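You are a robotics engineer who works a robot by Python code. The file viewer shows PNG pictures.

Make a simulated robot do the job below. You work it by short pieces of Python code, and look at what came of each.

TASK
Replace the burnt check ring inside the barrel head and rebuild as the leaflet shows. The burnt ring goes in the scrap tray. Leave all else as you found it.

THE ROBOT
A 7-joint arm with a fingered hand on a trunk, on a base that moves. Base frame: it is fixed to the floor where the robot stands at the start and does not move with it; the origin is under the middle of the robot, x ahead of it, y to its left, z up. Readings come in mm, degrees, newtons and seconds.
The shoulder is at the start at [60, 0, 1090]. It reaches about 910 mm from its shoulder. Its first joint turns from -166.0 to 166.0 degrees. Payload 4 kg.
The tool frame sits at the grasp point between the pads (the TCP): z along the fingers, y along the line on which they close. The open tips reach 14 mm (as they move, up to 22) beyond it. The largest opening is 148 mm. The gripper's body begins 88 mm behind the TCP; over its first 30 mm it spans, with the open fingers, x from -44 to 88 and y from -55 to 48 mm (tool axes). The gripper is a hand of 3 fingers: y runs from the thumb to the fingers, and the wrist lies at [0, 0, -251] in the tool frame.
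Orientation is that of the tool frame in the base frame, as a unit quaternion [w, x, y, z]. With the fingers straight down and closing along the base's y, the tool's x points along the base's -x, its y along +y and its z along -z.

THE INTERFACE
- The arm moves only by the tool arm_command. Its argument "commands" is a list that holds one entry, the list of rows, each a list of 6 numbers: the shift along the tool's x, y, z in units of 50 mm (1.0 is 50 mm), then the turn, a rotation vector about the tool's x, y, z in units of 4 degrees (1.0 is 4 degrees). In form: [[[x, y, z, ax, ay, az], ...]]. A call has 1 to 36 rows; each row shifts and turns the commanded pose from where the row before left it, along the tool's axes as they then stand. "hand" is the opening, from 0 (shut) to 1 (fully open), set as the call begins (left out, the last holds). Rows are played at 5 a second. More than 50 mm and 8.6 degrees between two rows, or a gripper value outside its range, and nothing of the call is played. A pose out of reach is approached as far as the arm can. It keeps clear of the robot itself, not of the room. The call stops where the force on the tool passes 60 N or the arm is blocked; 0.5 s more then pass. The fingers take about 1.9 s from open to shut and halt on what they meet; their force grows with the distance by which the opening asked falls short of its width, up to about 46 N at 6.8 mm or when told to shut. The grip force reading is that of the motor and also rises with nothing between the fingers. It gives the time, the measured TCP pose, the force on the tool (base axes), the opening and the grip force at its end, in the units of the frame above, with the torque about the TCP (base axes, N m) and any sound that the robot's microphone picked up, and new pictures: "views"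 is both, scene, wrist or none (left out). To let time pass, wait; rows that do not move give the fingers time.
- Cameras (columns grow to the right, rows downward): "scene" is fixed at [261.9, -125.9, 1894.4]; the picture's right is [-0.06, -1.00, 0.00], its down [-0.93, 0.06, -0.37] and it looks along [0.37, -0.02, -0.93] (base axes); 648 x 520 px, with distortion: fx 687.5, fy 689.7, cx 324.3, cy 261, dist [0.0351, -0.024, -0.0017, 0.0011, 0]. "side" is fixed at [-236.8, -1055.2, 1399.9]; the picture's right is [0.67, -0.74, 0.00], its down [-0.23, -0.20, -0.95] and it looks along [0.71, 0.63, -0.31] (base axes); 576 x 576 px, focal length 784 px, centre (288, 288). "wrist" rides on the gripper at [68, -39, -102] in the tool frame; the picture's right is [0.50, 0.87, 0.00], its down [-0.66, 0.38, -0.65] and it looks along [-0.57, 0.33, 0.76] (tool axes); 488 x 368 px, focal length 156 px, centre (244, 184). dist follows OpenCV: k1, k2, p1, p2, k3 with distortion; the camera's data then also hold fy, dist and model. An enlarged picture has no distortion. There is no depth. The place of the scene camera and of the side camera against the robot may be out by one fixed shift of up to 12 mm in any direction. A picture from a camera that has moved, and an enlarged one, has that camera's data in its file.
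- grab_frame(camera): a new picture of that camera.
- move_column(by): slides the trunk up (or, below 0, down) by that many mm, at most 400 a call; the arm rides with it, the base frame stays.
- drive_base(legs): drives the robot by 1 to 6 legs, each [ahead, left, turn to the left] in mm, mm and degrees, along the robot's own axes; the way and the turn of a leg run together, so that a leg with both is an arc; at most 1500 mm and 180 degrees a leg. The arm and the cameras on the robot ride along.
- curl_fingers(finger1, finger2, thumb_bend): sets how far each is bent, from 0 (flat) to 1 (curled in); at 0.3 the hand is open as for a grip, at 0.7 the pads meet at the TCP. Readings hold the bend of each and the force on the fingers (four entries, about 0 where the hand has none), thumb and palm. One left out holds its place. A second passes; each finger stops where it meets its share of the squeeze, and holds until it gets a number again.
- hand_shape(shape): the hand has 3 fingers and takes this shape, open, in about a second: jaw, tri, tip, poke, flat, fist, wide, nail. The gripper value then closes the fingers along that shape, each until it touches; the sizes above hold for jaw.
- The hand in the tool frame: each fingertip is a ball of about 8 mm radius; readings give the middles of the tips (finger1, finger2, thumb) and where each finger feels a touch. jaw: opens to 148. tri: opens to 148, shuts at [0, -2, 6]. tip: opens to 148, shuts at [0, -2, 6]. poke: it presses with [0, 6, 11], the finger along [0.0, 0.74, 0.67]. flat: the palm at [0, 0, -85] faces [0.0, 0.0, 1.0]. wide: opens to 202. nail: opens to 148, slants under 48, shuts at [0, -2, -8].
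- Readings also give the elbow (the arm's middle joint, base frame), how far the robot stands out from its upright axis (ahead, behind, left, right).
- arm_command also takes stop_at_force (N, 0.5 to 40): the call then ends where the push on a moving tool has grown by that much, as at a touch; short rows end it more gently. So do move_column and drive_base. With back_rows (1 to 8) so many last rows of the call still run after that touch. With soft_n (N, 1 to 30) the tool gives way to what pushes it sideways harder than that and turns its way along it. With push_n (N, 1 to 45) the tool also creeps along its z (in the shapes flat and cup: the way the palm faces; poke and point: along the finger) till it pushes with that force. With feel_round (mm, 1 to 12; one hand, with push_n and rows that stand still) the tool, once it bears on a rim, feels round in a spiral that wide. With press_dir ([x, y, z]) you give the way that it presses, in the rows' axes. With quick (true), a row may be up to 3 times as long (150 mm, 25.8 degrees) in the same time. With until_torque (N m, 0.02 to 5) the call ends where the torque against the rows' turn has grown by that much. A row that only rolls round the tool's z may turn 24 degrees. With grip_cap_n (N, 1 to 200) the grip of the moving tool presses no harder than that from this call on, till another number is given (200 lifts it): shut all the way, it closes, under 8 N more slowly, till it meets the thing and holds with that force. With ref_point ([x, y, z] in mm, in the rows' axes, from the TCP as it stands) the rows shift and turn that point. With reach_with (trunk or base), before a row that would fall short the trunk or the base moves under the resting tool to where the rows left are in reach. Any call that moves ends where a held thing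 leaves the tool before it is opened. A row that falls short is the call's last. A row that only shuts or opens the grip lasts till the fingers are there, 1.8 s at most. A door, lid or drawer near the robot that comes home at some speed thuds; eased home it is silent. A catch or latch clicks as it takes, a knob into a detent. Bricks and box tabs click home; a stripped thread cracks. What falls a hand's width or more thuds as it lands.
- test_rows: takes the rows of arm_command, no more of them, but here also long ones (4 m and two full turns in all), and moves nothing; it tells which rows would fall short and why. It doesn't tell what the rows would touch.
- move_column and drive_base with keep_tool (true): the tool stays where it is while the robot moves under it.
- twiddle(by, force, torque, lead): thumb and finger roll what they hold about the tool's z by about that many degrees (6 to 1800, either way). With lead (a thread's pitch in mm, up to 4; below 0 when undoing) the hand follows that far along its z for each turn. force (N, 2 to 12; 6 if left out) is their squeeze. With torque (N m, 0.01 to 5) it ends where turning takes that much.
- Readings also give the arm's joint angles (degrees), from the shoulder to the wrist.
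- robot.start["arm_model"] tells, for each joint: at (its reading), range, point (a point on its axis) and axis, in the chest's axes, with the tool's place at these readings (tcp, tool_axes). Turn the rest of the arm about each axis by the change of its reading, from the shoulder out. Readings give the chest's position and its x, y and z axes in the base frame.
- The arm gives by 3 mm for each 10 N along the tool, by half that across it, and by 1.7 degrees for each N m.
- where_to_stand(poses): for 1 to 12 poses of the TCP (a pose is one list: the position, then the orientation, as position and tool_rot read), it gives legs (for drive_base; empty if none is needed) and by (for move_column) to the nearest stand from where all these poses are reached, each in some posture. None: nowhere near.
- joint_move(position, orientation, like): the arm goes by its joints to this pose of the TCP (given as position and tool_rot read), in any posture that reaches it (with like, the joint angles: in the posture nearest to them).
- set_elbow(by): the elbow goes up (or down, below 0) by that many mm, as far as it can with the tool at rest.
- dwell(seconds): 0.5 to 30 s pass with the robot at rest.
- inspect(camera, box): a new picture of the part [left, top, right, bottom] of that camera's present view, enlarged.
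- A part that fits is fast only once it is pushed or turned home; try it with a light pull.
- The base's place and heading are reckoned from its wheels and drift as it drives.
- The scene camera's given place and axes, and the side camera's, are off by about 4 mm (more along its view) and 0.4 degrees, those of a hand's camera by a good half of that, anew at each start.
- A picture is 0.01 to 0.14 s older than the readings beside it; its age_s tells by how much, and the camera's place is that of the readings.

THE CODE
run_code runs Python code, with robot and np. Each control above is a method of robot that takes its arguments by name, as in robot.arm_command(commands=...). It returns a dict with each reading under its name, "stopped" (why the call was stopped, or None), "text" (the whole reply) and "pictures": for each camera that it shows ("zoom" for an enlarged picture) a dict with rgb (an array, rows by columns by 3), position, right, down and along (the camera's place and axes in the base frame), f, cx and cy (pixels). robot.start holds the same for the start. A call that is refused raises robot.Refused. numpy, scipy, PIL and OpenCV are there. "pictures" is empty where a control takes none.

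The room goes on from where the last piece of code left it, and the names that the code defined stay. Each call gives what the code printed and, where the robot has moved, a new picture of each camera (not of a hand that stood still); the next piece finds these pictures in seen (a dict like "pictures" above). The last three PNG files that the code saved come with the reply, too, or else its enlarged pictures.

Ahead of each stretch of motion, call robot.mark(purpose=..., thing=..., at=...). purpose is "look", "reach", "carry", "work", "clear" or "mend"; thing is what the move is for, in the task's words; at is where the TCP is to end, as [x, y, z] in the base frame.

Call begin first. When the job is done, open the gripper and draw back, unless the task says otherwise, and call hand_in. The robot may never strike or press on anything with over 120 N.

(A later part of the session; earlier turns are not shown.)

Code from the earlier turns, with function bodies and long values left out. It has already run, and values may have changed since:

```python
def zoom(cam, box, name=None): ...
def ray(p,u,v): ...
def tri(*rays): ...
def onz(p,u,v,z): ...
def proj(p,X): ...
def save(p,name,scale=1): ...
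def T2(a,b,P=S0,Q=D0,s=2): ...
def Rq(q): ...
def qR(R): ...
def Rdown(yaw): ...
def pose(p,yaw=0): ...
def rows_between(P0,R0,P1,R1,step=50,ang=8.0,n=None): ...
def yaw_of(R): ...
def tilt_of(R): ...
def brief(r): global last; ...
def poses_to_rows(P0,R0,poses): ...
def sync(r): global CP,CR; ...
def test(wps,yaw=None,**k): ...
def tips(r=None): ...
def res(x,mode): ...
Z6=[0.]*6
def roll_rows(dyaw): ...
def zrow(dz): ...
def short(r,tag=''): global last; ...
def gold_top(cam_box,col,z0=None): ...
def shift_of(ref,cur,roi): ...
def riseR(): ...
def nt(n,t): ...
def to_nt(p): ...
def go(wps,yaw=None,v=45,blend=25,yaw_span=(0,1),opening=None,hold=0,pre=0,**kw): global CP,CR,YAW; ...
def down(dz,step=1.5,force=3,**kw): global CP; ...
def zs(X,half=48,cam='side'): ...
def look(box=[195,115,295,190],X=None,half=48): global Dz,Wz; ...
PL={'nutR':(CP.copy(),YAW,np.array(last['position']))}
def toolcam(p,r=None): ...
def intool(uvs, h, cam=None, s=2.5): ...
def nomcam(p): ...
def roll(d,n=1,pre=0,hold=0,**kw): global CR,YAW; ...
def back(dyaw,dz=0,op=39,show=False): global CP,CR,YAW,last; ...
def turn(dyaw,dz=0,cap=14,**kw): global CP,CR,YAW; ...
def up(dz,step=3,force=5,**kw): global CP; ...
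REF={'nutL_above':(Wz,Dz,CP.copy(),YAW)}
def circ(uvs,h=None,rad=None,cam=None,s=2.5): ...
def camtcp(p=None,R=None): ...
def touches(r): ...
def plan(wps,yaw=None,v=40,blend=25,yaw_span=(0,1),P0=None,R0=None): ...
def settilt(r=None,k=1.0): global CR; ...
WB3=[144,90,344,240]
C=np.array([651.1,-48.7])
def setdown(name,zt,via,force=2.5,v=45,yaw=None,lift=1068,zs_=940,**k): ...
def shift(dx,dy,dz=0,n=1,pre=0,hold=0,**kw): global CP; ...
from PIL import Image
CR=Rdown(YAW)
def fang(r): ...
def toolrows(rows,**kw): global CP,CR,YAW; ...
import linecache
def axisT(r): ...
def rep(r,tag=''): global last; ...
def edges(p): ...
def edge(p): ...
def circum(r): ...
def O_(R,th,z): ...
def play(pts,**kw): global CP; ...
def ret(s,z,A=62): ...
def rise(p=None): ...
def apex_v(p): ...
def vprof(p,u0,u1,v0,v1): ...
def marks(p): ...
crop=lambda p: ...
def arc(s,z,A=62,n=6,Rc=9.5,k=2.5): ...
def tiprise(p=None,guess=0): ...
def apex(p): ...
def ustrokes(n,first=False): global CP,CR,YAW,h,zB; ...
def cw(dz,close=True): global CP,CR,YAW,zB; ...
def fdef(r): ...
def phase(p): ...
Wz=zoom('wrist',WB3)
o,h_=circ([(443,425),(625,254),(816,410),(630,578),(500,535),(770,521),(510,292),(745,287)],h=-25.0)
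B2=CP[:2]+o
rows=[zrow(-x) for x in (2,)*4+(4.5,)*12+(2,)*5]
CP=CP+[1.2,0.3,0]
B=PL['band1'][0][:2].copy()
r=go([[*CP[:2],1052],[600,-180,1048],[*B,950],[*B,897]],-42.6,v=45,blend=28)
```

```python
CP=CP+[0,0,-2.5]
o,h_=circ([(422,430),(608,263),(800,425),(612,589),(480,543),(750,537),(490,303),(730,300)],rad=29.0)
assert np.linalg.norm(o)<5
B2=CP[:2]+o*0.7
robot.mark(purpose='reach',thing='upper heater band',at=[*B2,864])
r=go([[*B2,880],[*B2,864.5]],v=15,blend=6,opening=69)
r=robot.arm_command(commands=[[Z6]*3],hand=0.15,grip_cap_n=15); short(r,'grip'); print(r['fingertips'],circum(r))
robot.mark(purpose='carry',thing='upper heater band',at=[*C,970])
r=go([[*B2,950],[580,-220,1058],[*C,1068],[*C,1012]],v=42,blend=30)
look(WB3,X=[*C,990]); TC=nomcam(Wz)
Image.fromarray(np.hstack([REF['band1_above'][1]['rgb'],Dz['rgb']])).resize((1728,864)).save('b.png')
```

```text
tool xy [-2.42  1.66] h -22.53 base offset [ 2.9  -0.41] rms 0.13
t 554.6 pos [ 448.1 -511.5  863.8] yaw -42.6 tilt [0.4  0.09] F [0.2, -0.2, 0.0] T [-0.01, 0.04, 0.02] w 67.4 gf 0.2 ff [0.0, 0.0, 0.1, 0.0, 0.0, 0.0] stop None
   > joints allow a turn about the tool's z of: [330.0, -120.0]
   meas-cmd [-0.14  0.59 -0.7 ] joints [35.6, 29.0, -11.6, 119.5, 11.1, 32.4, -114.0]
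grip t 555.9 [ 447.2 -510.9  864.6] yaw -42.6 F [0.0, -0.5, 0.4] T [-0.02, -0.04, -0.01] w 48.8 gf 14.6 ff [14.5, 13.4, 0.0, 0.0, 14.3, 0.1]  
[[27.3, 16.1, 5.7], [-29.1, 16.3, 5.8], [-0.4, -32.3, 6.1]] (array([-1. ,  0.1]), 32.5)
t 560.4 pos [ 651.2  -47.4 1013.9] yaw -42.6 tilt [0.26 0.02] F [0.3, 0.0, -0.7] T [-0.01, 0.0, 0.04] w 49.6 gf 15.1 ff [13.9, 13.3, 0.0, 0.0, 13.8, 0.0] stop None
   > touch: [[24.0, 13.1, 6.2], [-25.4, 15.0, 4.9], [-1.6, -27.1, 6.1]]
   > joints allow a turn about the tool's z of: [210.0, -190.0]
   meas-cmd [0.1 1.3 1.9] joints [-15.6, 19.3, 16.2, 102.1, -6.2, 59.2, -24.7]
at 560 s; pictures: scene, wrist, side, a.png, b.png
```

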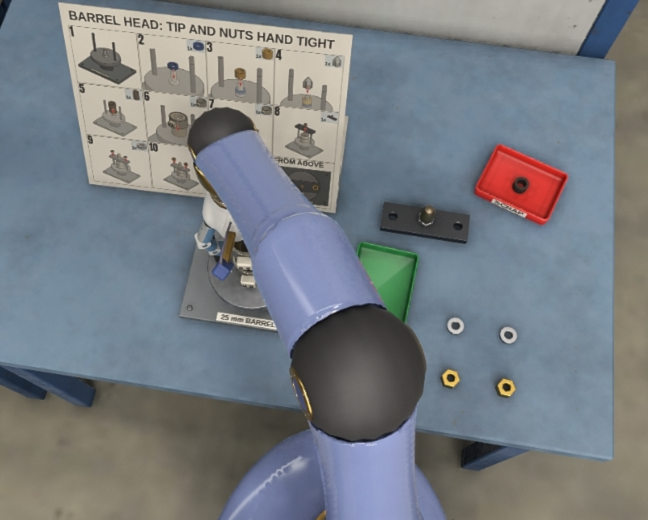

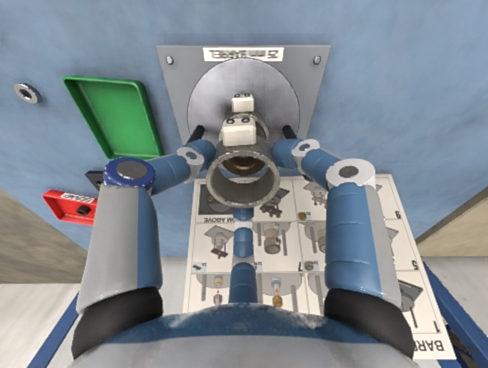

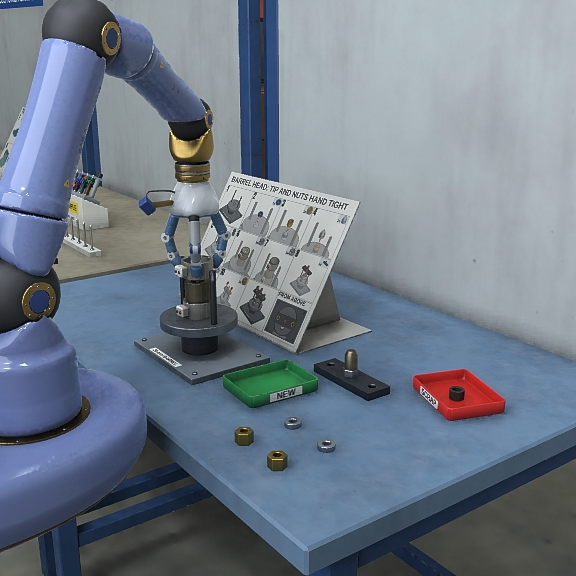

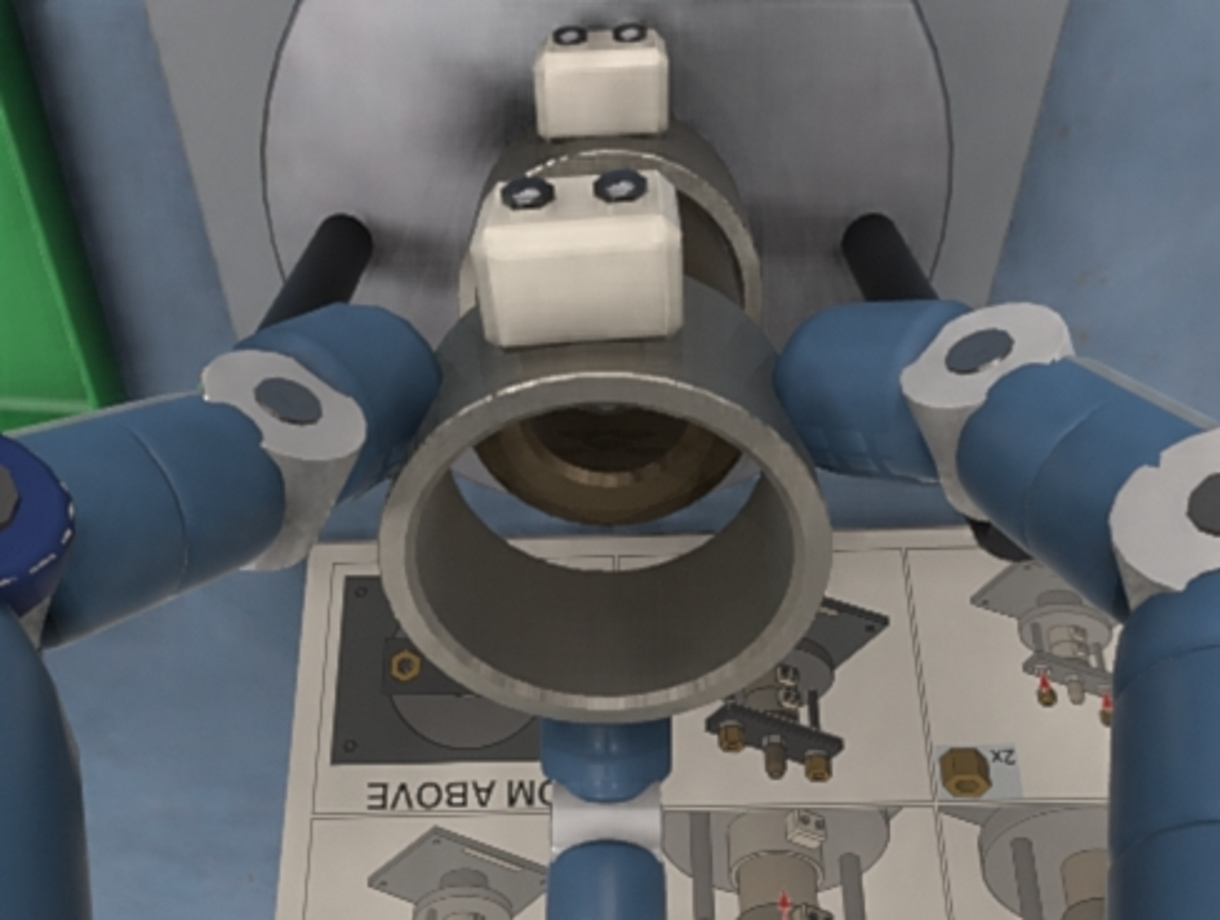

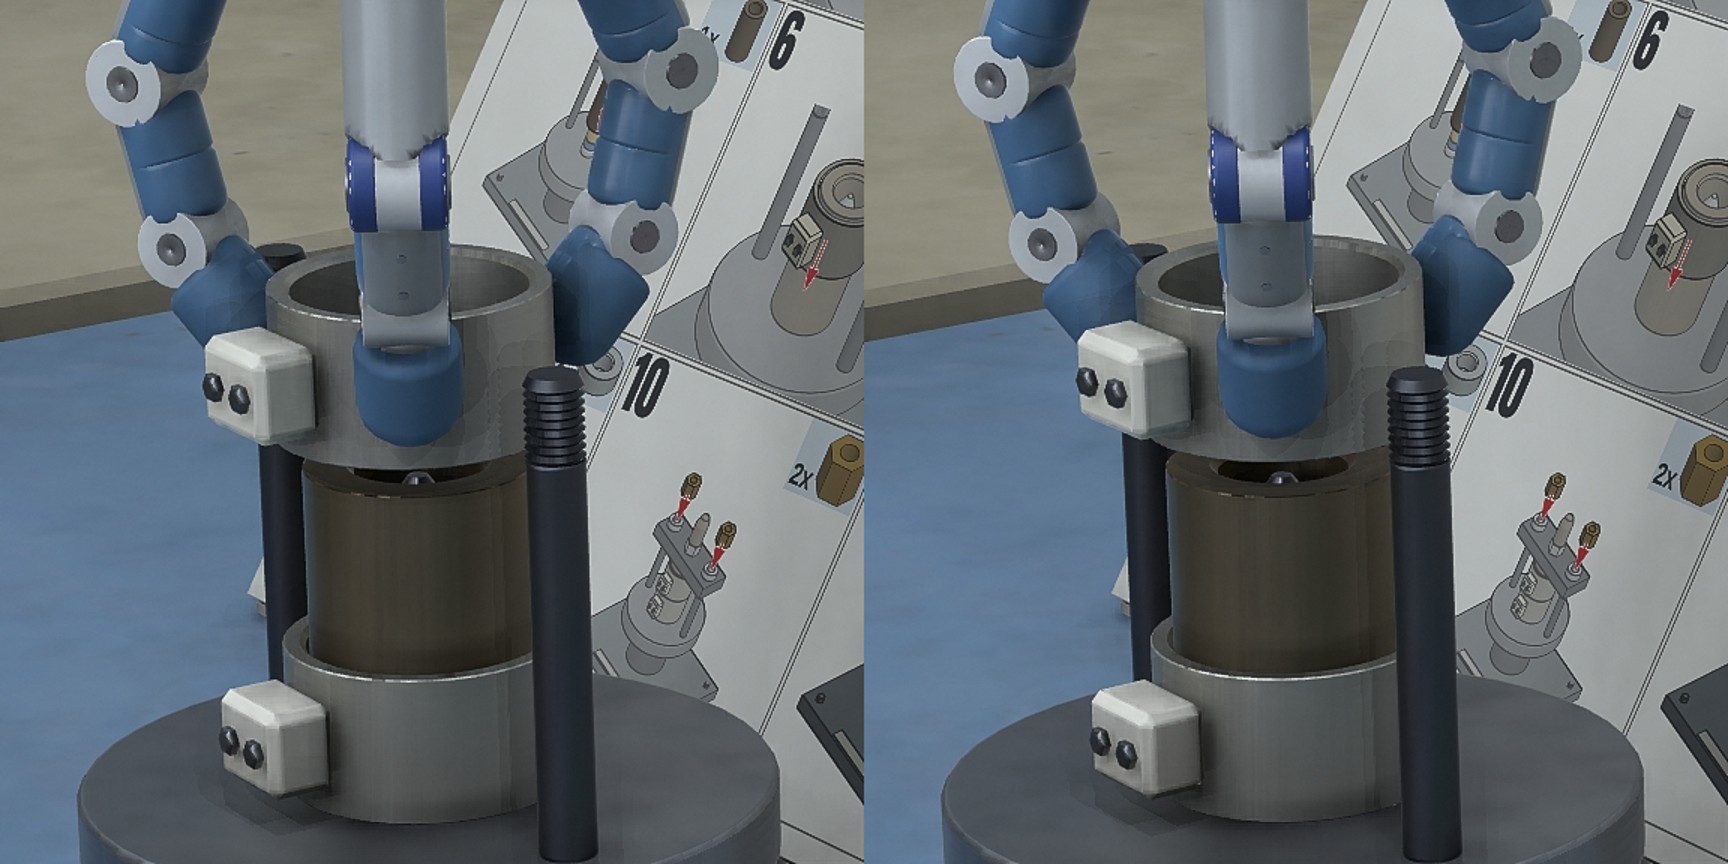

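```python
r=go([CP+[-0.2,0.3,-4]],-45.6,v=2.5)
rows=[zrow(-x) for x in (2,)*4+(4.5,)*5+(2,)*7]
r=robot.arm_command(commands=[rows],stop_at_force=4); brief(r)
CP=np.array([CP[0],CP[1],r['position'][2]-1 if r['stopped'] else CP[2]-44.5])
look(WB3,X=[*C,960]); TC=nomcam(Wz)
```

```text
t 561.5 pos [ 650.8  -47.5 1009.1] yaw -45.5 tilt [0.3  0.12] F [-0.3, 0.3, -0.6] T [0.03, -0.03, 0.01] w 49.6 gf 15.1 ff [13.8, 13.3, 0.1, 0.0, 13.9, 0.0] stop None
   > touch: [[24.0, 13.5, 5.9], [-25.4, 15.5, 4.5], [-1.0, -27.4, 6.0]]
   > joints allow a turn about the tool's z of: [210.0, -200.0]
   meas-cmd [-0.1  0.9  1.1] joints [-16.2, 19.5, 15.7, 102.6, -6.2, 58.4, -21.7]
t 565.2 pos [649.7 -47.7 968.8] yaw -45.5 tilt [ 0.36 -0.03] F [0.9, 0.2, -0.8] T [0.03, 0.03, 0.0] w 50.2 gf 15.1 ff [14.0, 14.3, 0.1, 0.0, 14.2, 0.1] stop stopped in row 16: the force on the tool changed by as much as was asked; the commanded pose now lies on the row's line, as far along as the tool got
   > touch: [[22.9, 13.7, 5.6], [-25.0, 14.8, 5.5], [-0.1, -27.5, 6.1]]
   > joints allow a turn about the tool's z of: [250.0, -190.0]
   > stopped in row 16: the force on the tool changed by as much as was asked; the commanded pose now lies on the row's line, as far along as the tool got
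at 565 s; pictures: scene, wrist, side, a.png, b.png
```

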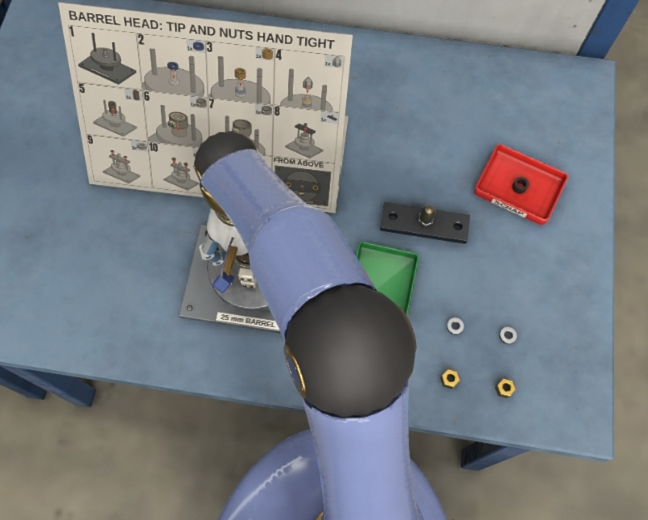

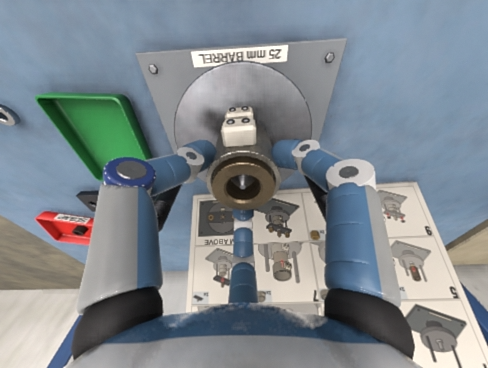

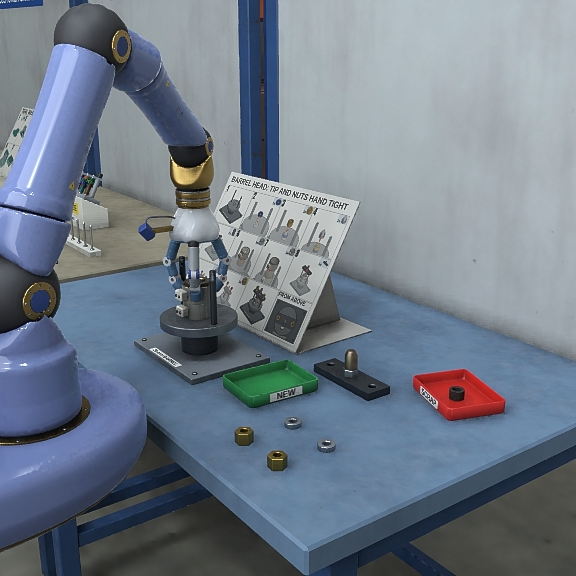

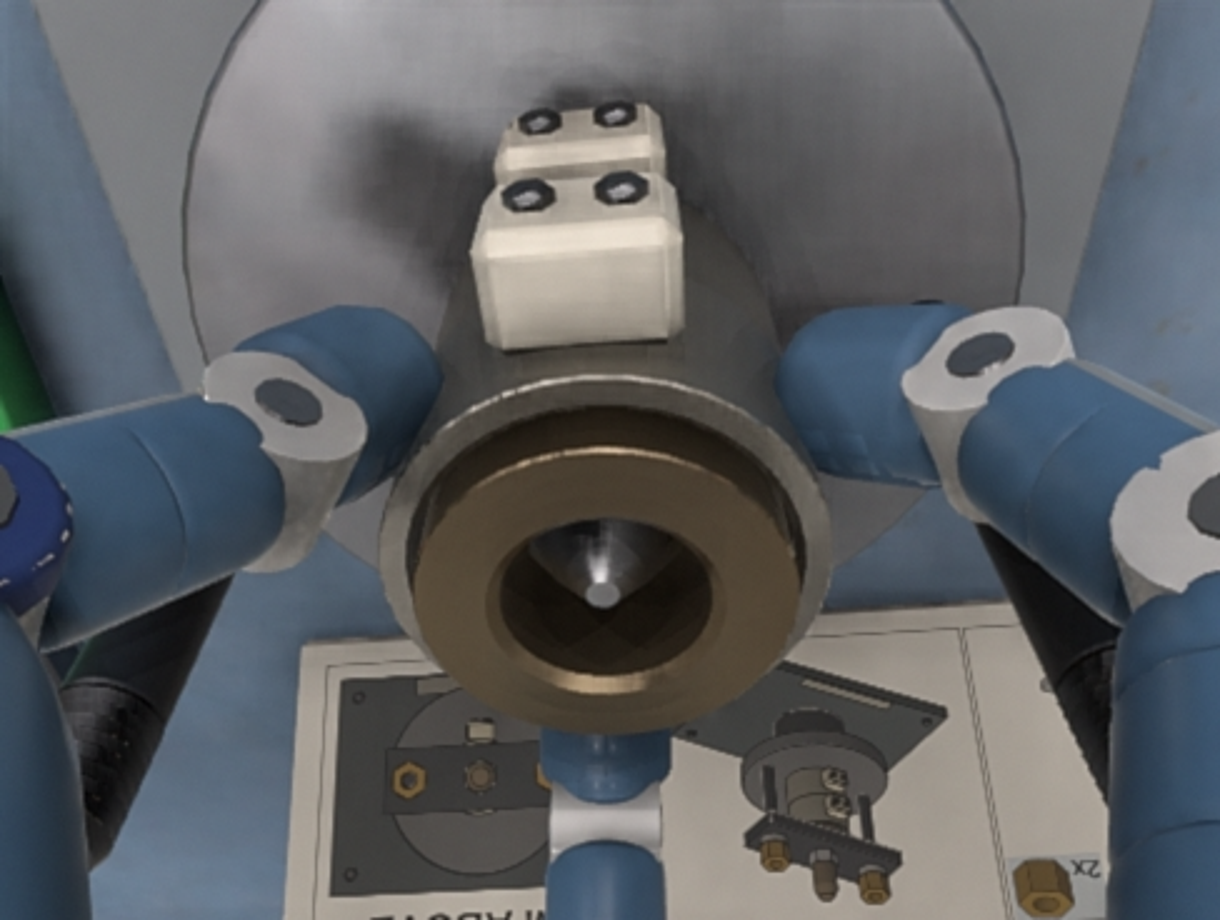

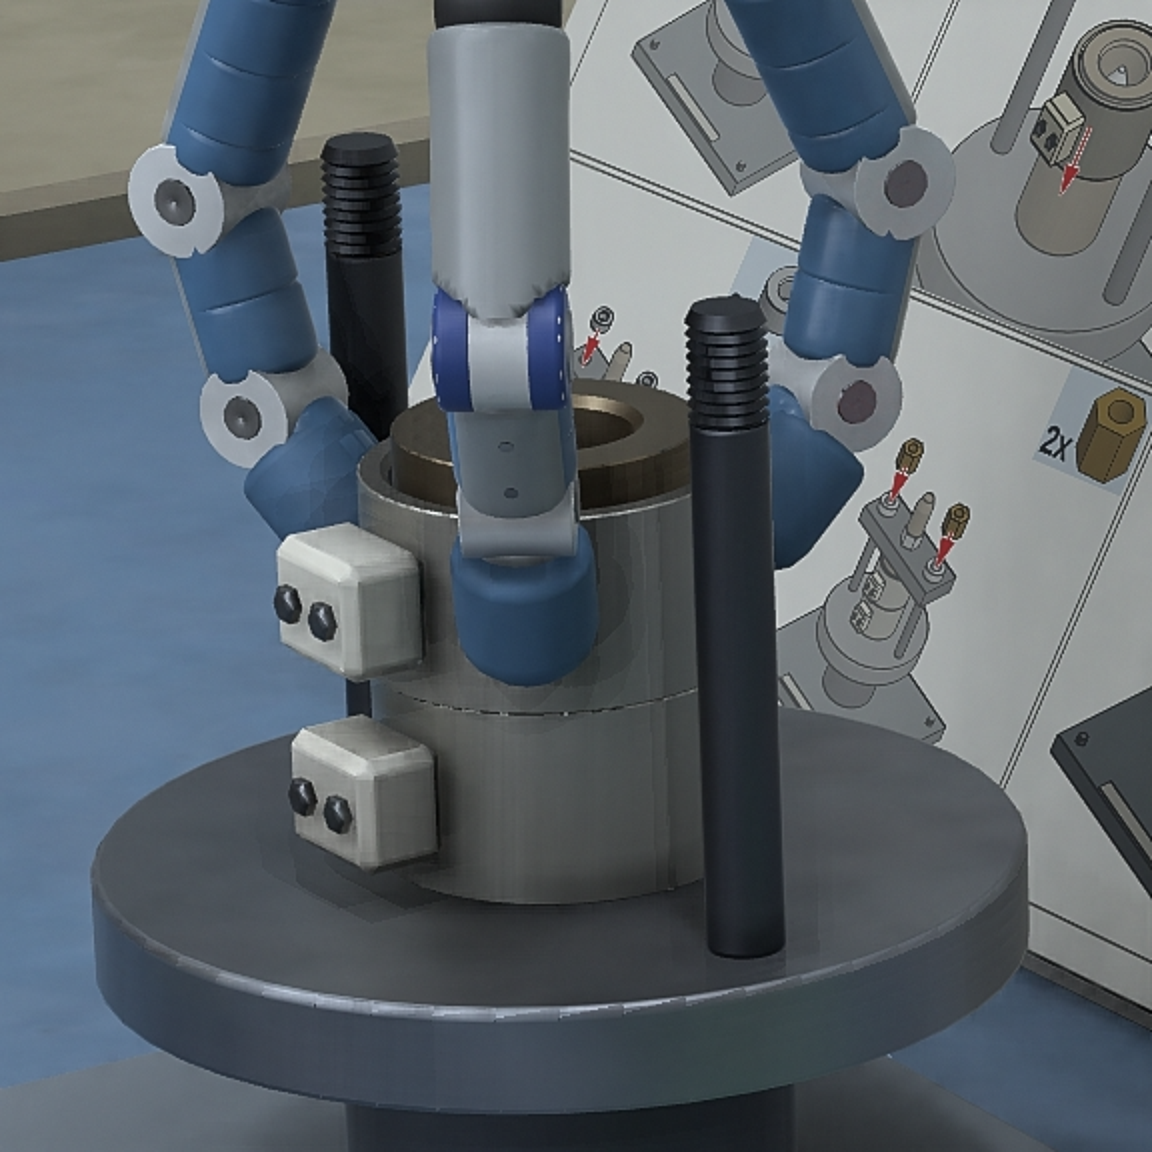

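```python
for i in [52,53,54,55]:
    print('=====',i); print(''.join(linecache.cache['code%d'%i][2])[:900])
print(PL['flange'],[ (k,REF[k][2:]) for k in REF if 'flange' in k])
robot.mark(purpose='clear',thing='upper heater band',at=[*C,1050])
r=robot.arm_command(commands=[[Z6,Z6]],hand=70/148); short(r,'open')
B=PL['flange'][0][:2].copy()
robot.mark(purpose='reach',thing='flange',at=[*B,885])
r=go([[*CP[:2],1052],[675,-180,1048],[*B,985],[*B,940]],-42.6,v=45,blend=28)
r=go([[*B,918]],opening=42,v=12,hold=1)
look(WB3,X=[*B,880],half=48); TC=nomcam(Wz)
save(REF['flange_above'][0],'c.png',2.5)
```

```text
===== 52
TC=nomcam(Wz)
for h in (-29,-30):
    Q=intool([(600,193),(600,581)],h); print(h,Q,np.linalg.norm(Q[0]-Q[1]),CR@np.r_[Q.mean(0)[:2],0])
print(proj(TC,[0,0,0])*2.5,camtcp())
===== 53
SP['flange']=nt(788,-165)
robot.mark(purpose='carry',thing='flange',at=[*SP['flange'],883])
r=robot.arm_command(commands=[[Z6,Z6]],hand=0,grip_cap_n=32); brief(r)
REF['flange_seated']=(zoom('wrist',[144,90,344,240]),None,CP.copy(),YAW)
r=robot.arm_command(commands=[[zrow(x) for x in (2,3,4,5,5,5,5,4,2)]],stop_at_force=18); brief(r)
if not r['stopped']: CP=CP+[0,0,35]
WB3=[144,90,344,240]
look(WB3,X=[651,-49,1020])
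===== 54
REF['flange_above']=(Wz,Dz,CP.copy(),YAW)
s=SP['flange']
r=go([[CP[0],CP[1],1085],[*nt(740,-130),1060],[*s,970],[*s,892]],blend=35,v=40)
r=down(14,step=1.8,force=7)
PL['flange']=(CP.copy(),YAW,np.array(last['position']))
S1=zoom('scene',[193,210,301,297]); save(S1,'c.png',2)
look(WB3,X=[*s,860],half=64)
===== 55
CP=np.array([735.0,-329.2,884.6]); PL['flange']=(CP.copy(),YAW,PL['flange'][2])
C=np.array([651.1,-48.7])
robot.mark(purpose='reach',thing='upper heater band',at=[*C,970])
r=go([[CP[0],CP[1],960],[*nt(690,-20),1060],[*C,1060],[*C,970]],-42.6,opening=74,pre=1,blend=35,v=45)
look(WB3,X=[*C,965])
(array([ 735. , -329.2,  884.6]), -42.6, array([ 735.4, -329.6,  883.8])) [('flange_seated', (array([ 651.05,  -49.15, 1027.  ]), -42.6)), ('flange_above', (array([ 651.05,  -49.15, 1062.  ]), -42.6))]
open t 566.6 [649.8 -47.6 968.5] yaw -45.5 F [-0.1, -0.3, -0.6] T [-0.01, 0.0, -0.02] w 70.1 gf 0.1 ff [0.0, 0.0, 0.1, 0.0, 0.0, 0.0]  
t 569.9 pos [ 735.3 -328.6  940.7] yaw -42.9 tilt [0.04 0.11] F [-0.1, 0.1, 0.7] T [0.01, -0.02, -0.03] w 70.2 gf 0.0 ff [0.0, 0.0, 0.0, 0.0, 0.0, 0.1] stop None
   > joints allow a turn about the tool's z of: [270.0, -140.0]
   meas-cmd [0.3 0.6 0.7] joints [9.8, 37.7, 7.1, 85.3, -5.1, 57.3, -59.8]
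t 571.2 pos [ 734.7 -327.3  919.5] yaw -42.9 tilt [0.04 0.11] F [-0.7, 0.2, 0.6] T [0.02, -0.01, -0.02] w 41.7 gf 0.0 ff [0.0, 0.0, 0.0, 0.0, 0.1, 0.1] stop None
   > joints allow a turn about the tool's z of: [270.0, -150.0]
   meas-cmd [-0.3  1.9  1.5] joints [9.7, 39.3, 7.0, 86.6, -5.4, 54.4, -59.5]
at 571 s; pictures: scene, wrist, side, a.png, b.png, c.png
```

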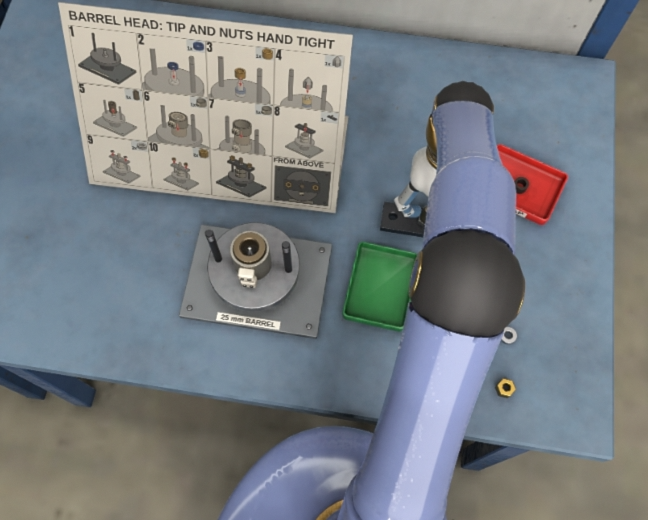

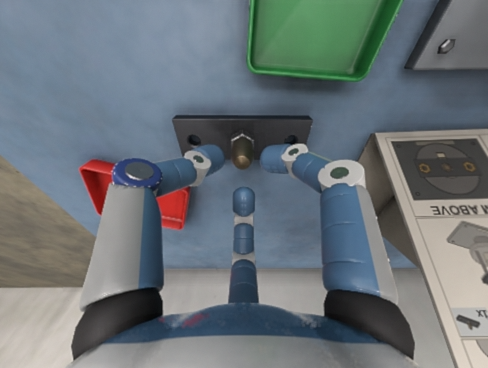

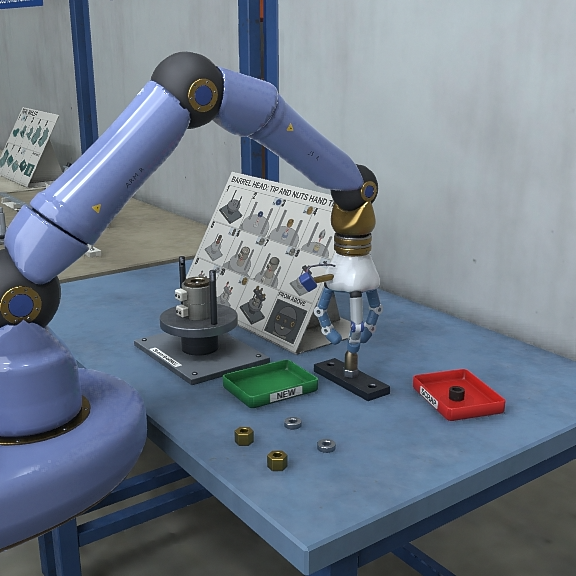

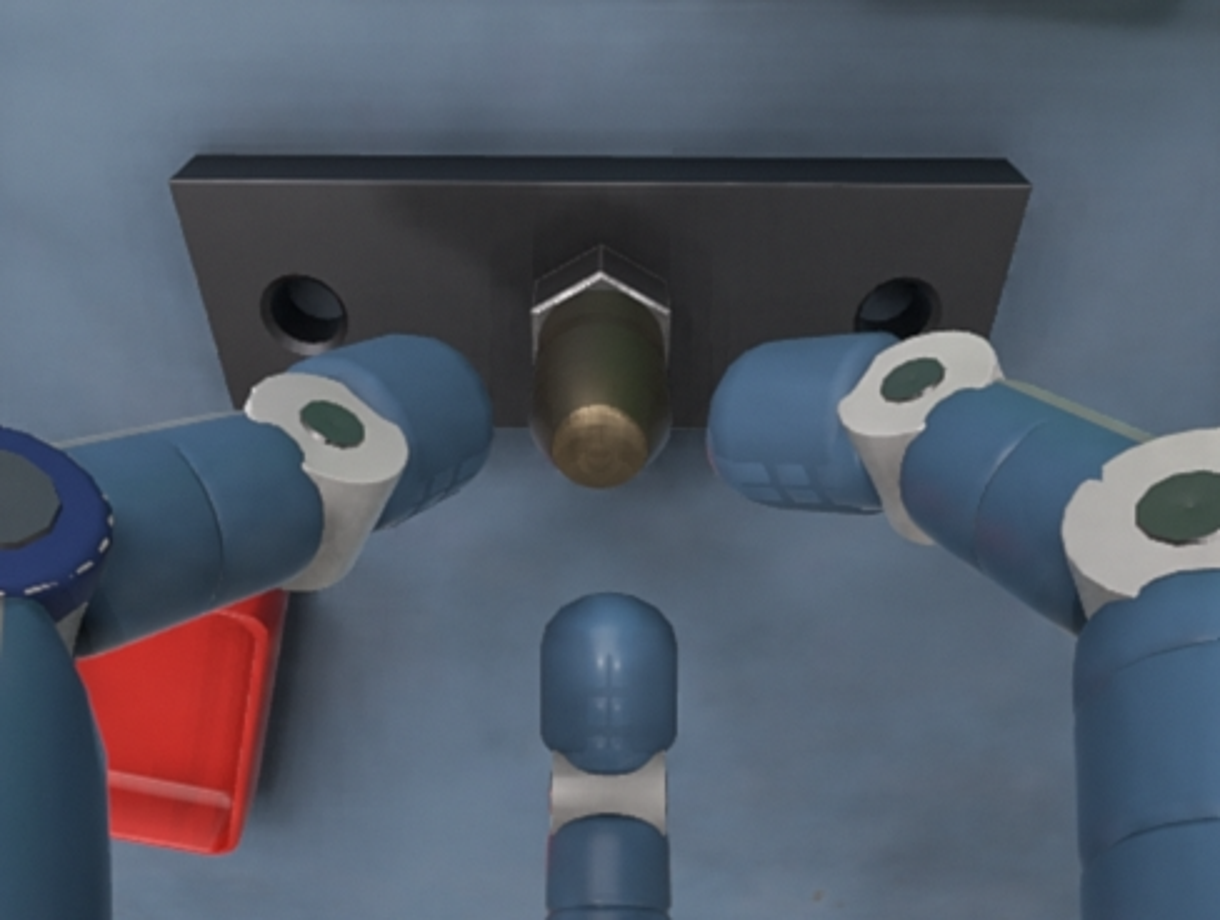

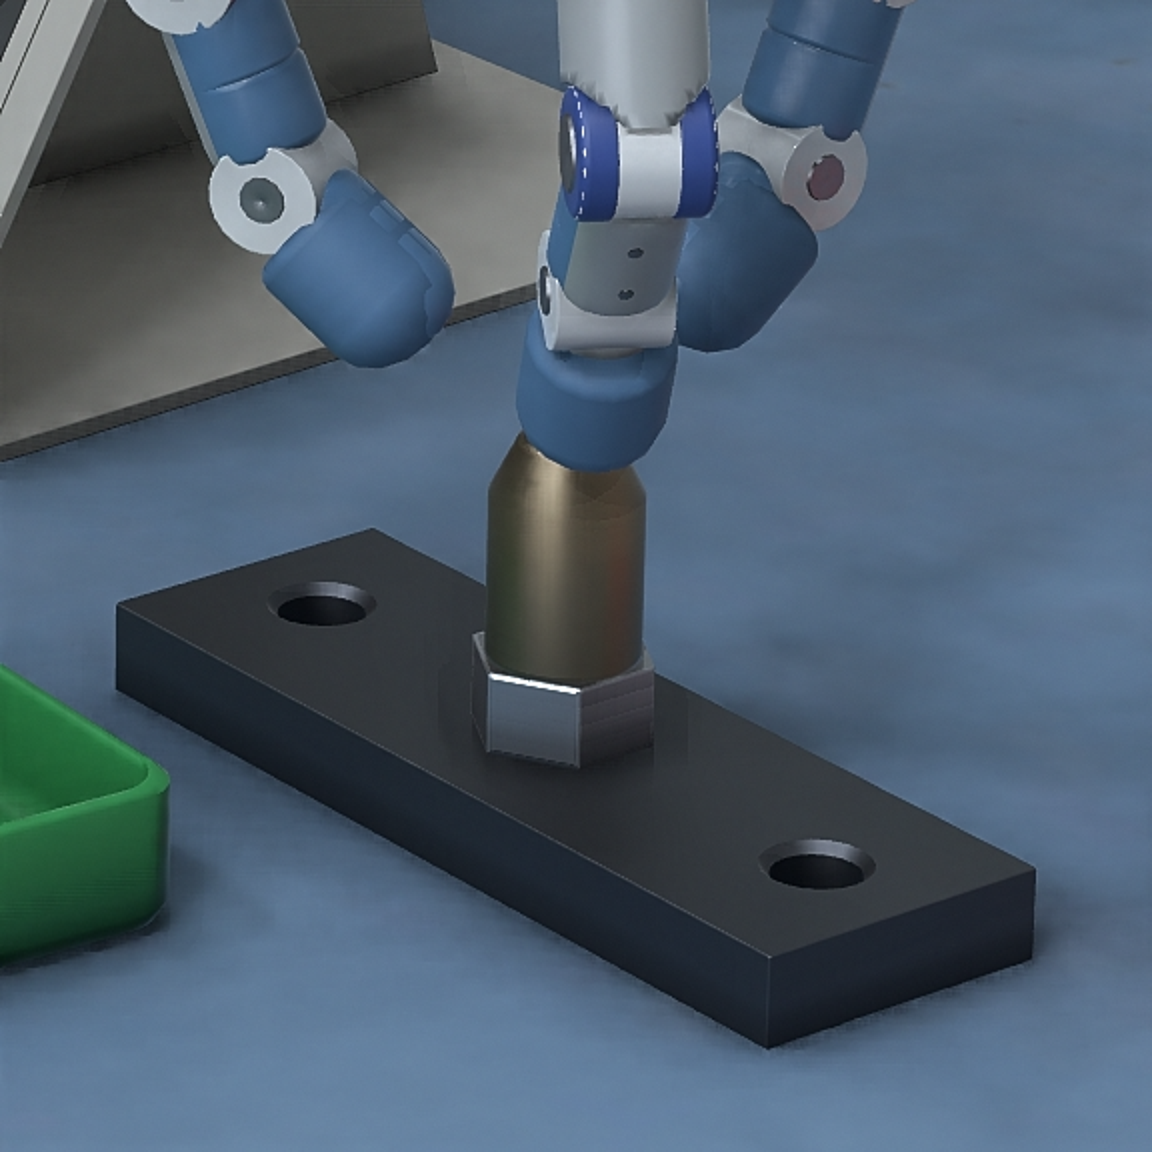

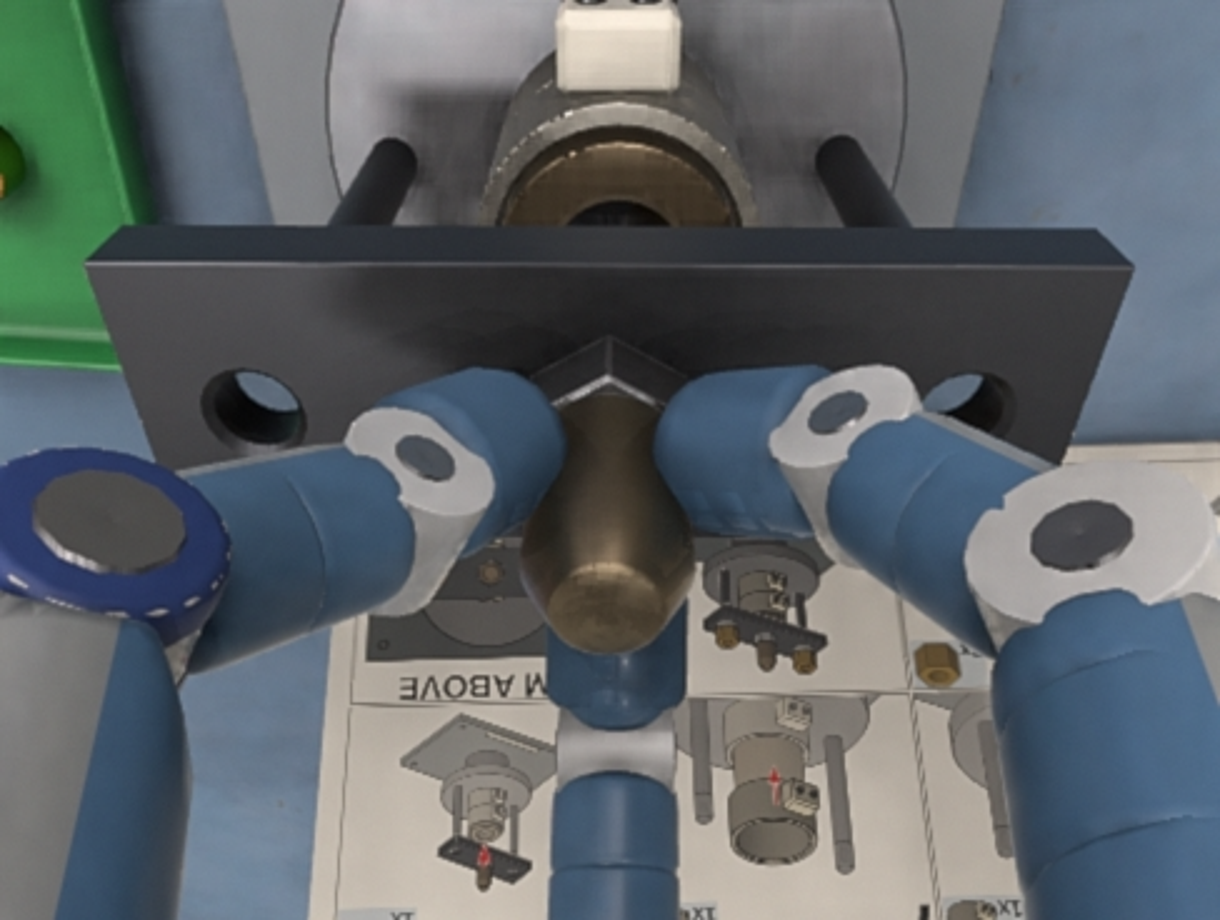

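```python
q=intool([(599,449)],-18)[0]; o=(CR@np.r_[q[:2],0])[:2]; print(q,o)
Q=intool([(304,315),(898,317)],-65); o2=(CR@np.r_[Q.mean(0)[:2],0])[:2]; print(Q,np.linalg.norm(Q[0]-Q[1]),o2)
o=(o+o2)/2; assert np.linalg.norm(o)<4
B2=CP[:2]+o*0.9
robot.mark(purpose='reach',thing='flange',at=[*B2,883.5])
r=go([[*B2,902],[*B2,883.2]],v=16,blend=6,opening=36)
r=robot.arm_command(commands=[[Z6]*3],hand=0,grip_cap_n=32); short(r,'grip'); print(r['fingertips'],circum(r))
robot.mark(purpose='carry',thing='flange',at=[*C,1027])
r=go([[*B2,975],[*nt(735,-135),1075],[C[0],C[1]-0.8,1095],[C[0],C[1]-0.8,1062]],v=36,blend=30)
look(WB3,X=[651,-49,1020]); TC=nomcam(Wz)
Image.fromarray(np.hstack([REF['flange_above'][1]['rgb'],Dz['rgb']])).resize((1728,864)).save('b.png')
```

```text
[-1.03 -1.26 18.  ] [-0.1  -1.63]
[[-29.76 -48.76  65.  ]
 [ 25.39  47.55  65.  ]] 110.97738562240446 [ 1.2  -1.92]
t 572.5 pos [ 735.6 -329.7  883. ] yaw -42.9 tilt [0.04 0.11] F [-0.7, -0.2, 0.4] T [0.0, -0.02, 0.0] w 35.9 gf 0.0 ff [0.0, 0.0, 0.0, 0.0, 0.1, 0.0] stop None
   > joints allow a turn about the tool's z of: [270.0, -150.0]
   meas-cmd [ 0.1  1.1 -0.2] joints [9.7, 42.8, 6.7, 87.4, -5.8, 50.1, -59.4]
grip t 574.4 [ 735.9 -329.4  883.7] yaw -42.9 F [0.3, -0.3, 0.7] T [0.01, 0.0, 0.0] w 17.6 gf 22.4 ff [20.2, 18.8, 0.1, 0.0, 19.9, 0.0]  
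[[14.0, 8.3, 5.3], [-14.3, 8.0, 4.6], [0.1, -13.9, 5.1]] (array([-0.1,  1.7]), 15.6)
t 578.4 pos [ 650.1  -49.6 1062.2] yaw -42.9 tilt [0.04 0.11] F [-0.5, -0.2, -7.8] T [0.01, 0.03, 0.03] w 17.6 gf 31.8 ff [29.3, 26.7, 0.0, 0.1, 27.1, 0.0] stop None
   > touch: [[10.0, 6.2, 4.8], [-9.1, 6.2, 5.1], [0.3, -8.4, 4.5]]
   > joints allow a turn about the tool's z of: [210.0, -190.0]
   meas-cmd [-1.  -0.1  0.2] joints [-13.5, 16.5, 18.6, 97.0, -5.7, 67.3, -24.8]
at 578 s; pictures: scene, wrist, side, a.png, b.png
```

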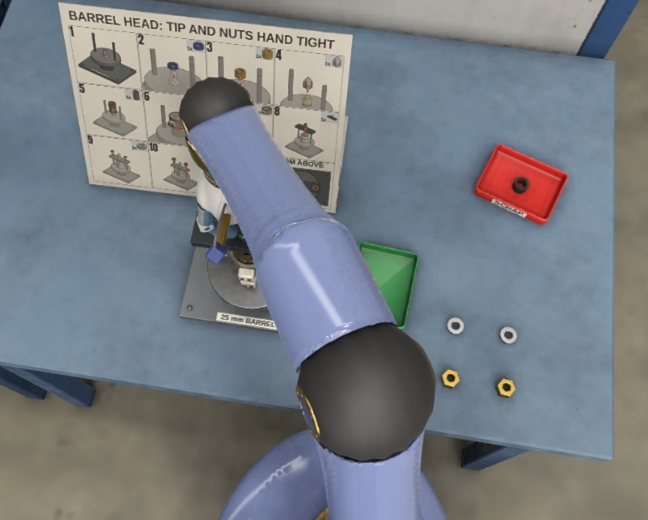

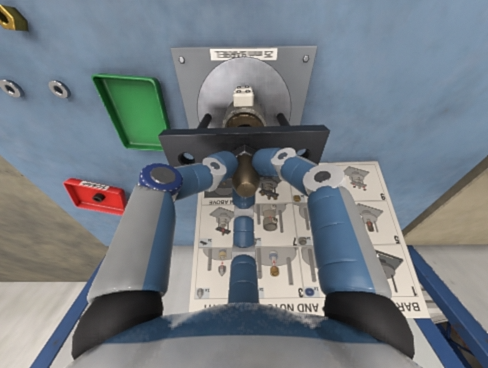

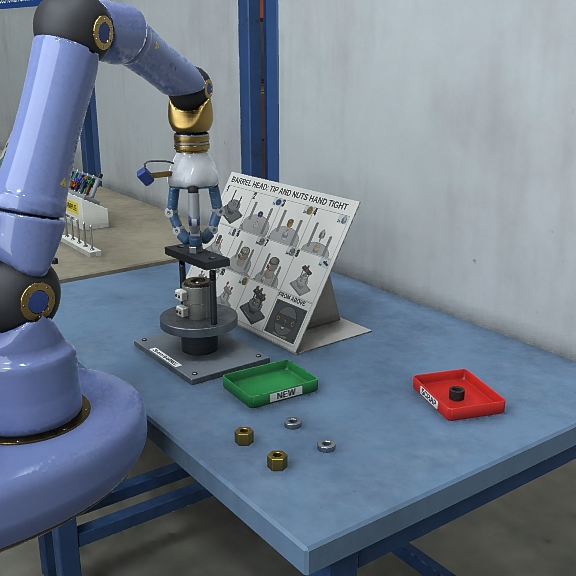

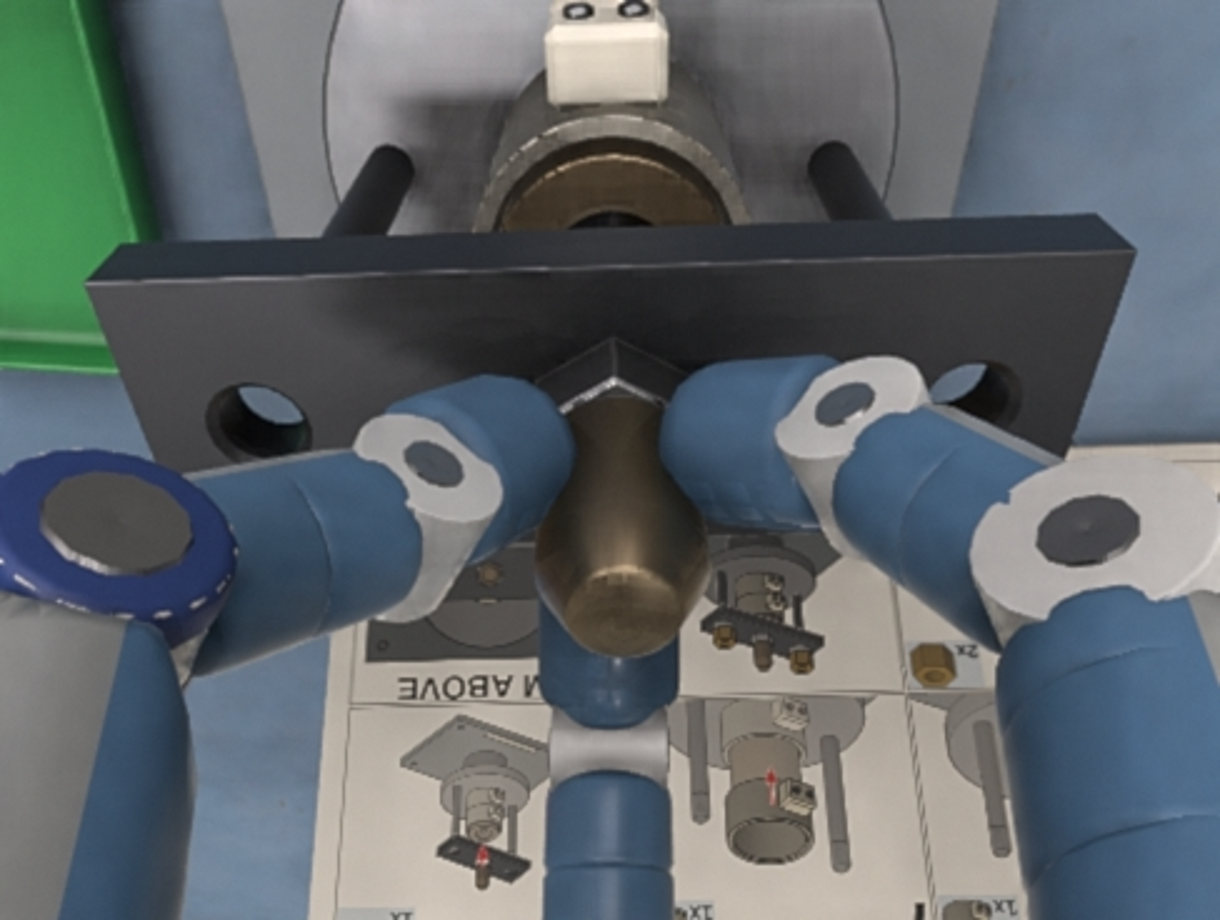

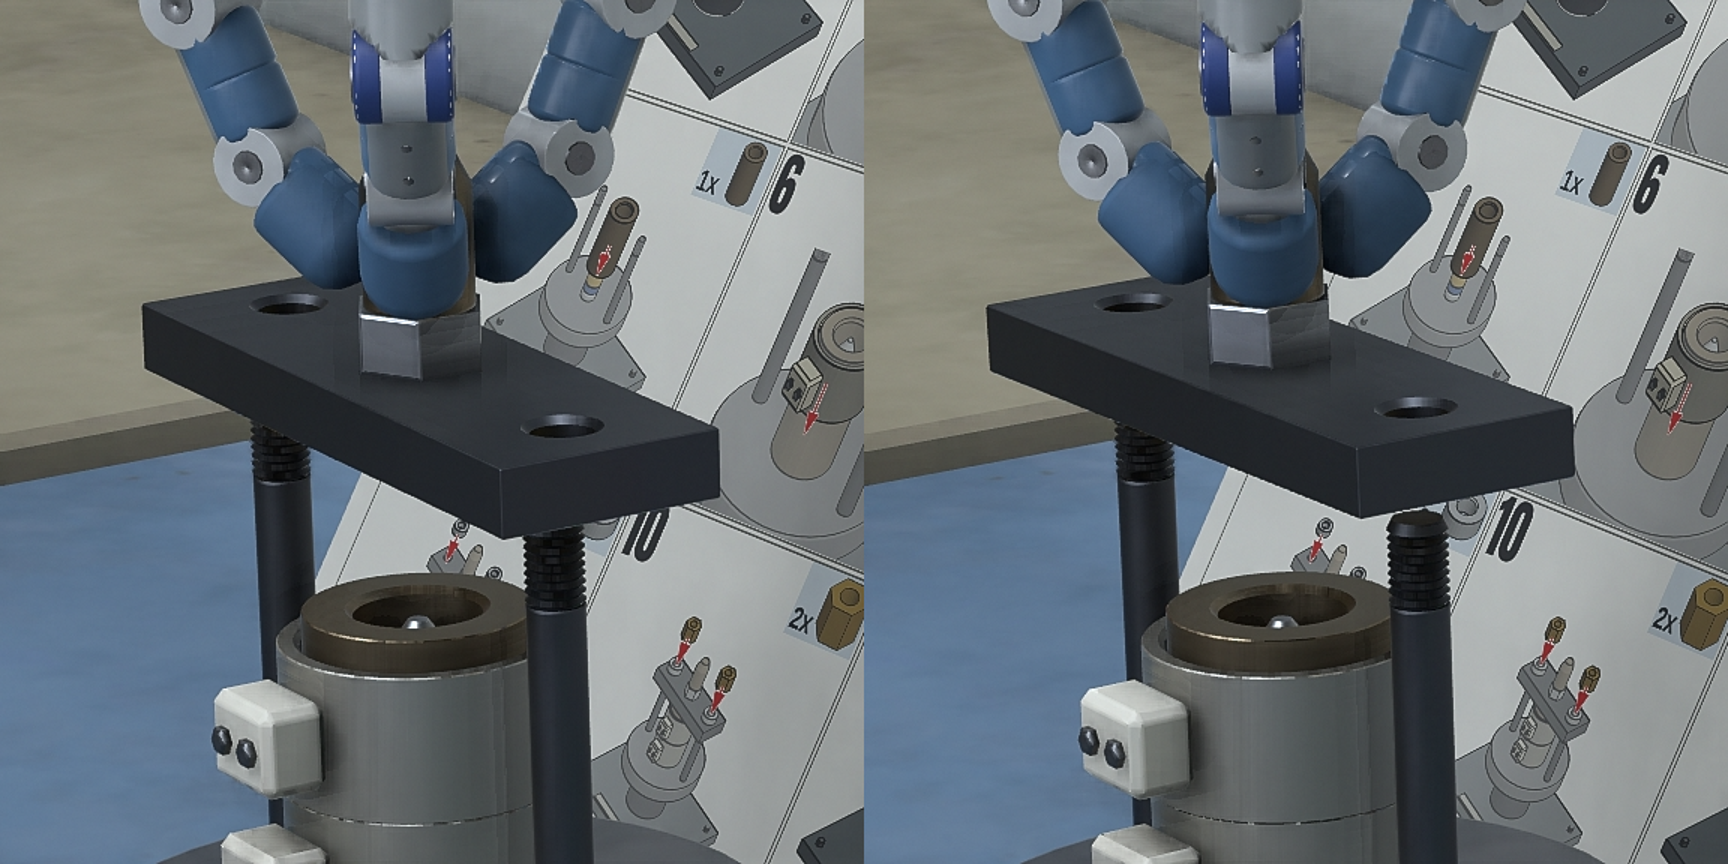

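```python
r=go([CP+[0.3,-0.7,-3]],-43.5,v=2)
rows=[zrow(-x) for x in (1.7,)*6+(3,)*6+(1.7,)*6]
r=robot.arm_command(commands=[rows],stop_at_force=10); brief(r)
CP=np.array([CP[0],CP[1],r['position'][2]-0.5 if r['stopped'] else CP[2]-38.4])
look(WB3,X=[651,-49,1000]); TC=nomcam(Wz)
```

```text
t 579.9 pos [ 650.5  -50.1 1059.5] yaw -43.5 tilt [-0.04 -0.11] F [0.1, -0.4, -8.4] T [-0.01, 0.0, -0.02] w 17.7 gf 31.6 ff [30.1, 27.7, 0.0, 0.1, 26.2, 0.0] stop None
   > touch: [[9.9, 5.5, 4.7], [-9.3, 7.2, 4.5], [-0.4, -9.1, 5.3]]
   > joints allow a turn about the tool's z of: [210.0, -190.0]
   meas-cmd [-0.9  0.1  0.5] joints [-13.5, 16.7, 18.5, 97.1, -5.7, 67.1, -24.4]
t 583.8 pos [ 652.   -48.3 1023.8] yaw -43.5 tilt [0.26 0.02] F [0.5, -0.7, -0.5] T [0.03, -0.05, -0.03] w 18.2 gf 31.5 ff [31.9, 29.0, 0.0, 0.1, 26.5, 0.0] stop None
   > touch: [[8.9, 6.6, 4.8], [-8.9, 7.0, 4.9], [0.4, -9.4, 4.8]]
   > joints allow a turn about the tool's z of: [210.0, -190.0]
at 584 s; pictures: scene, wrist, side, a.png, b.png
```

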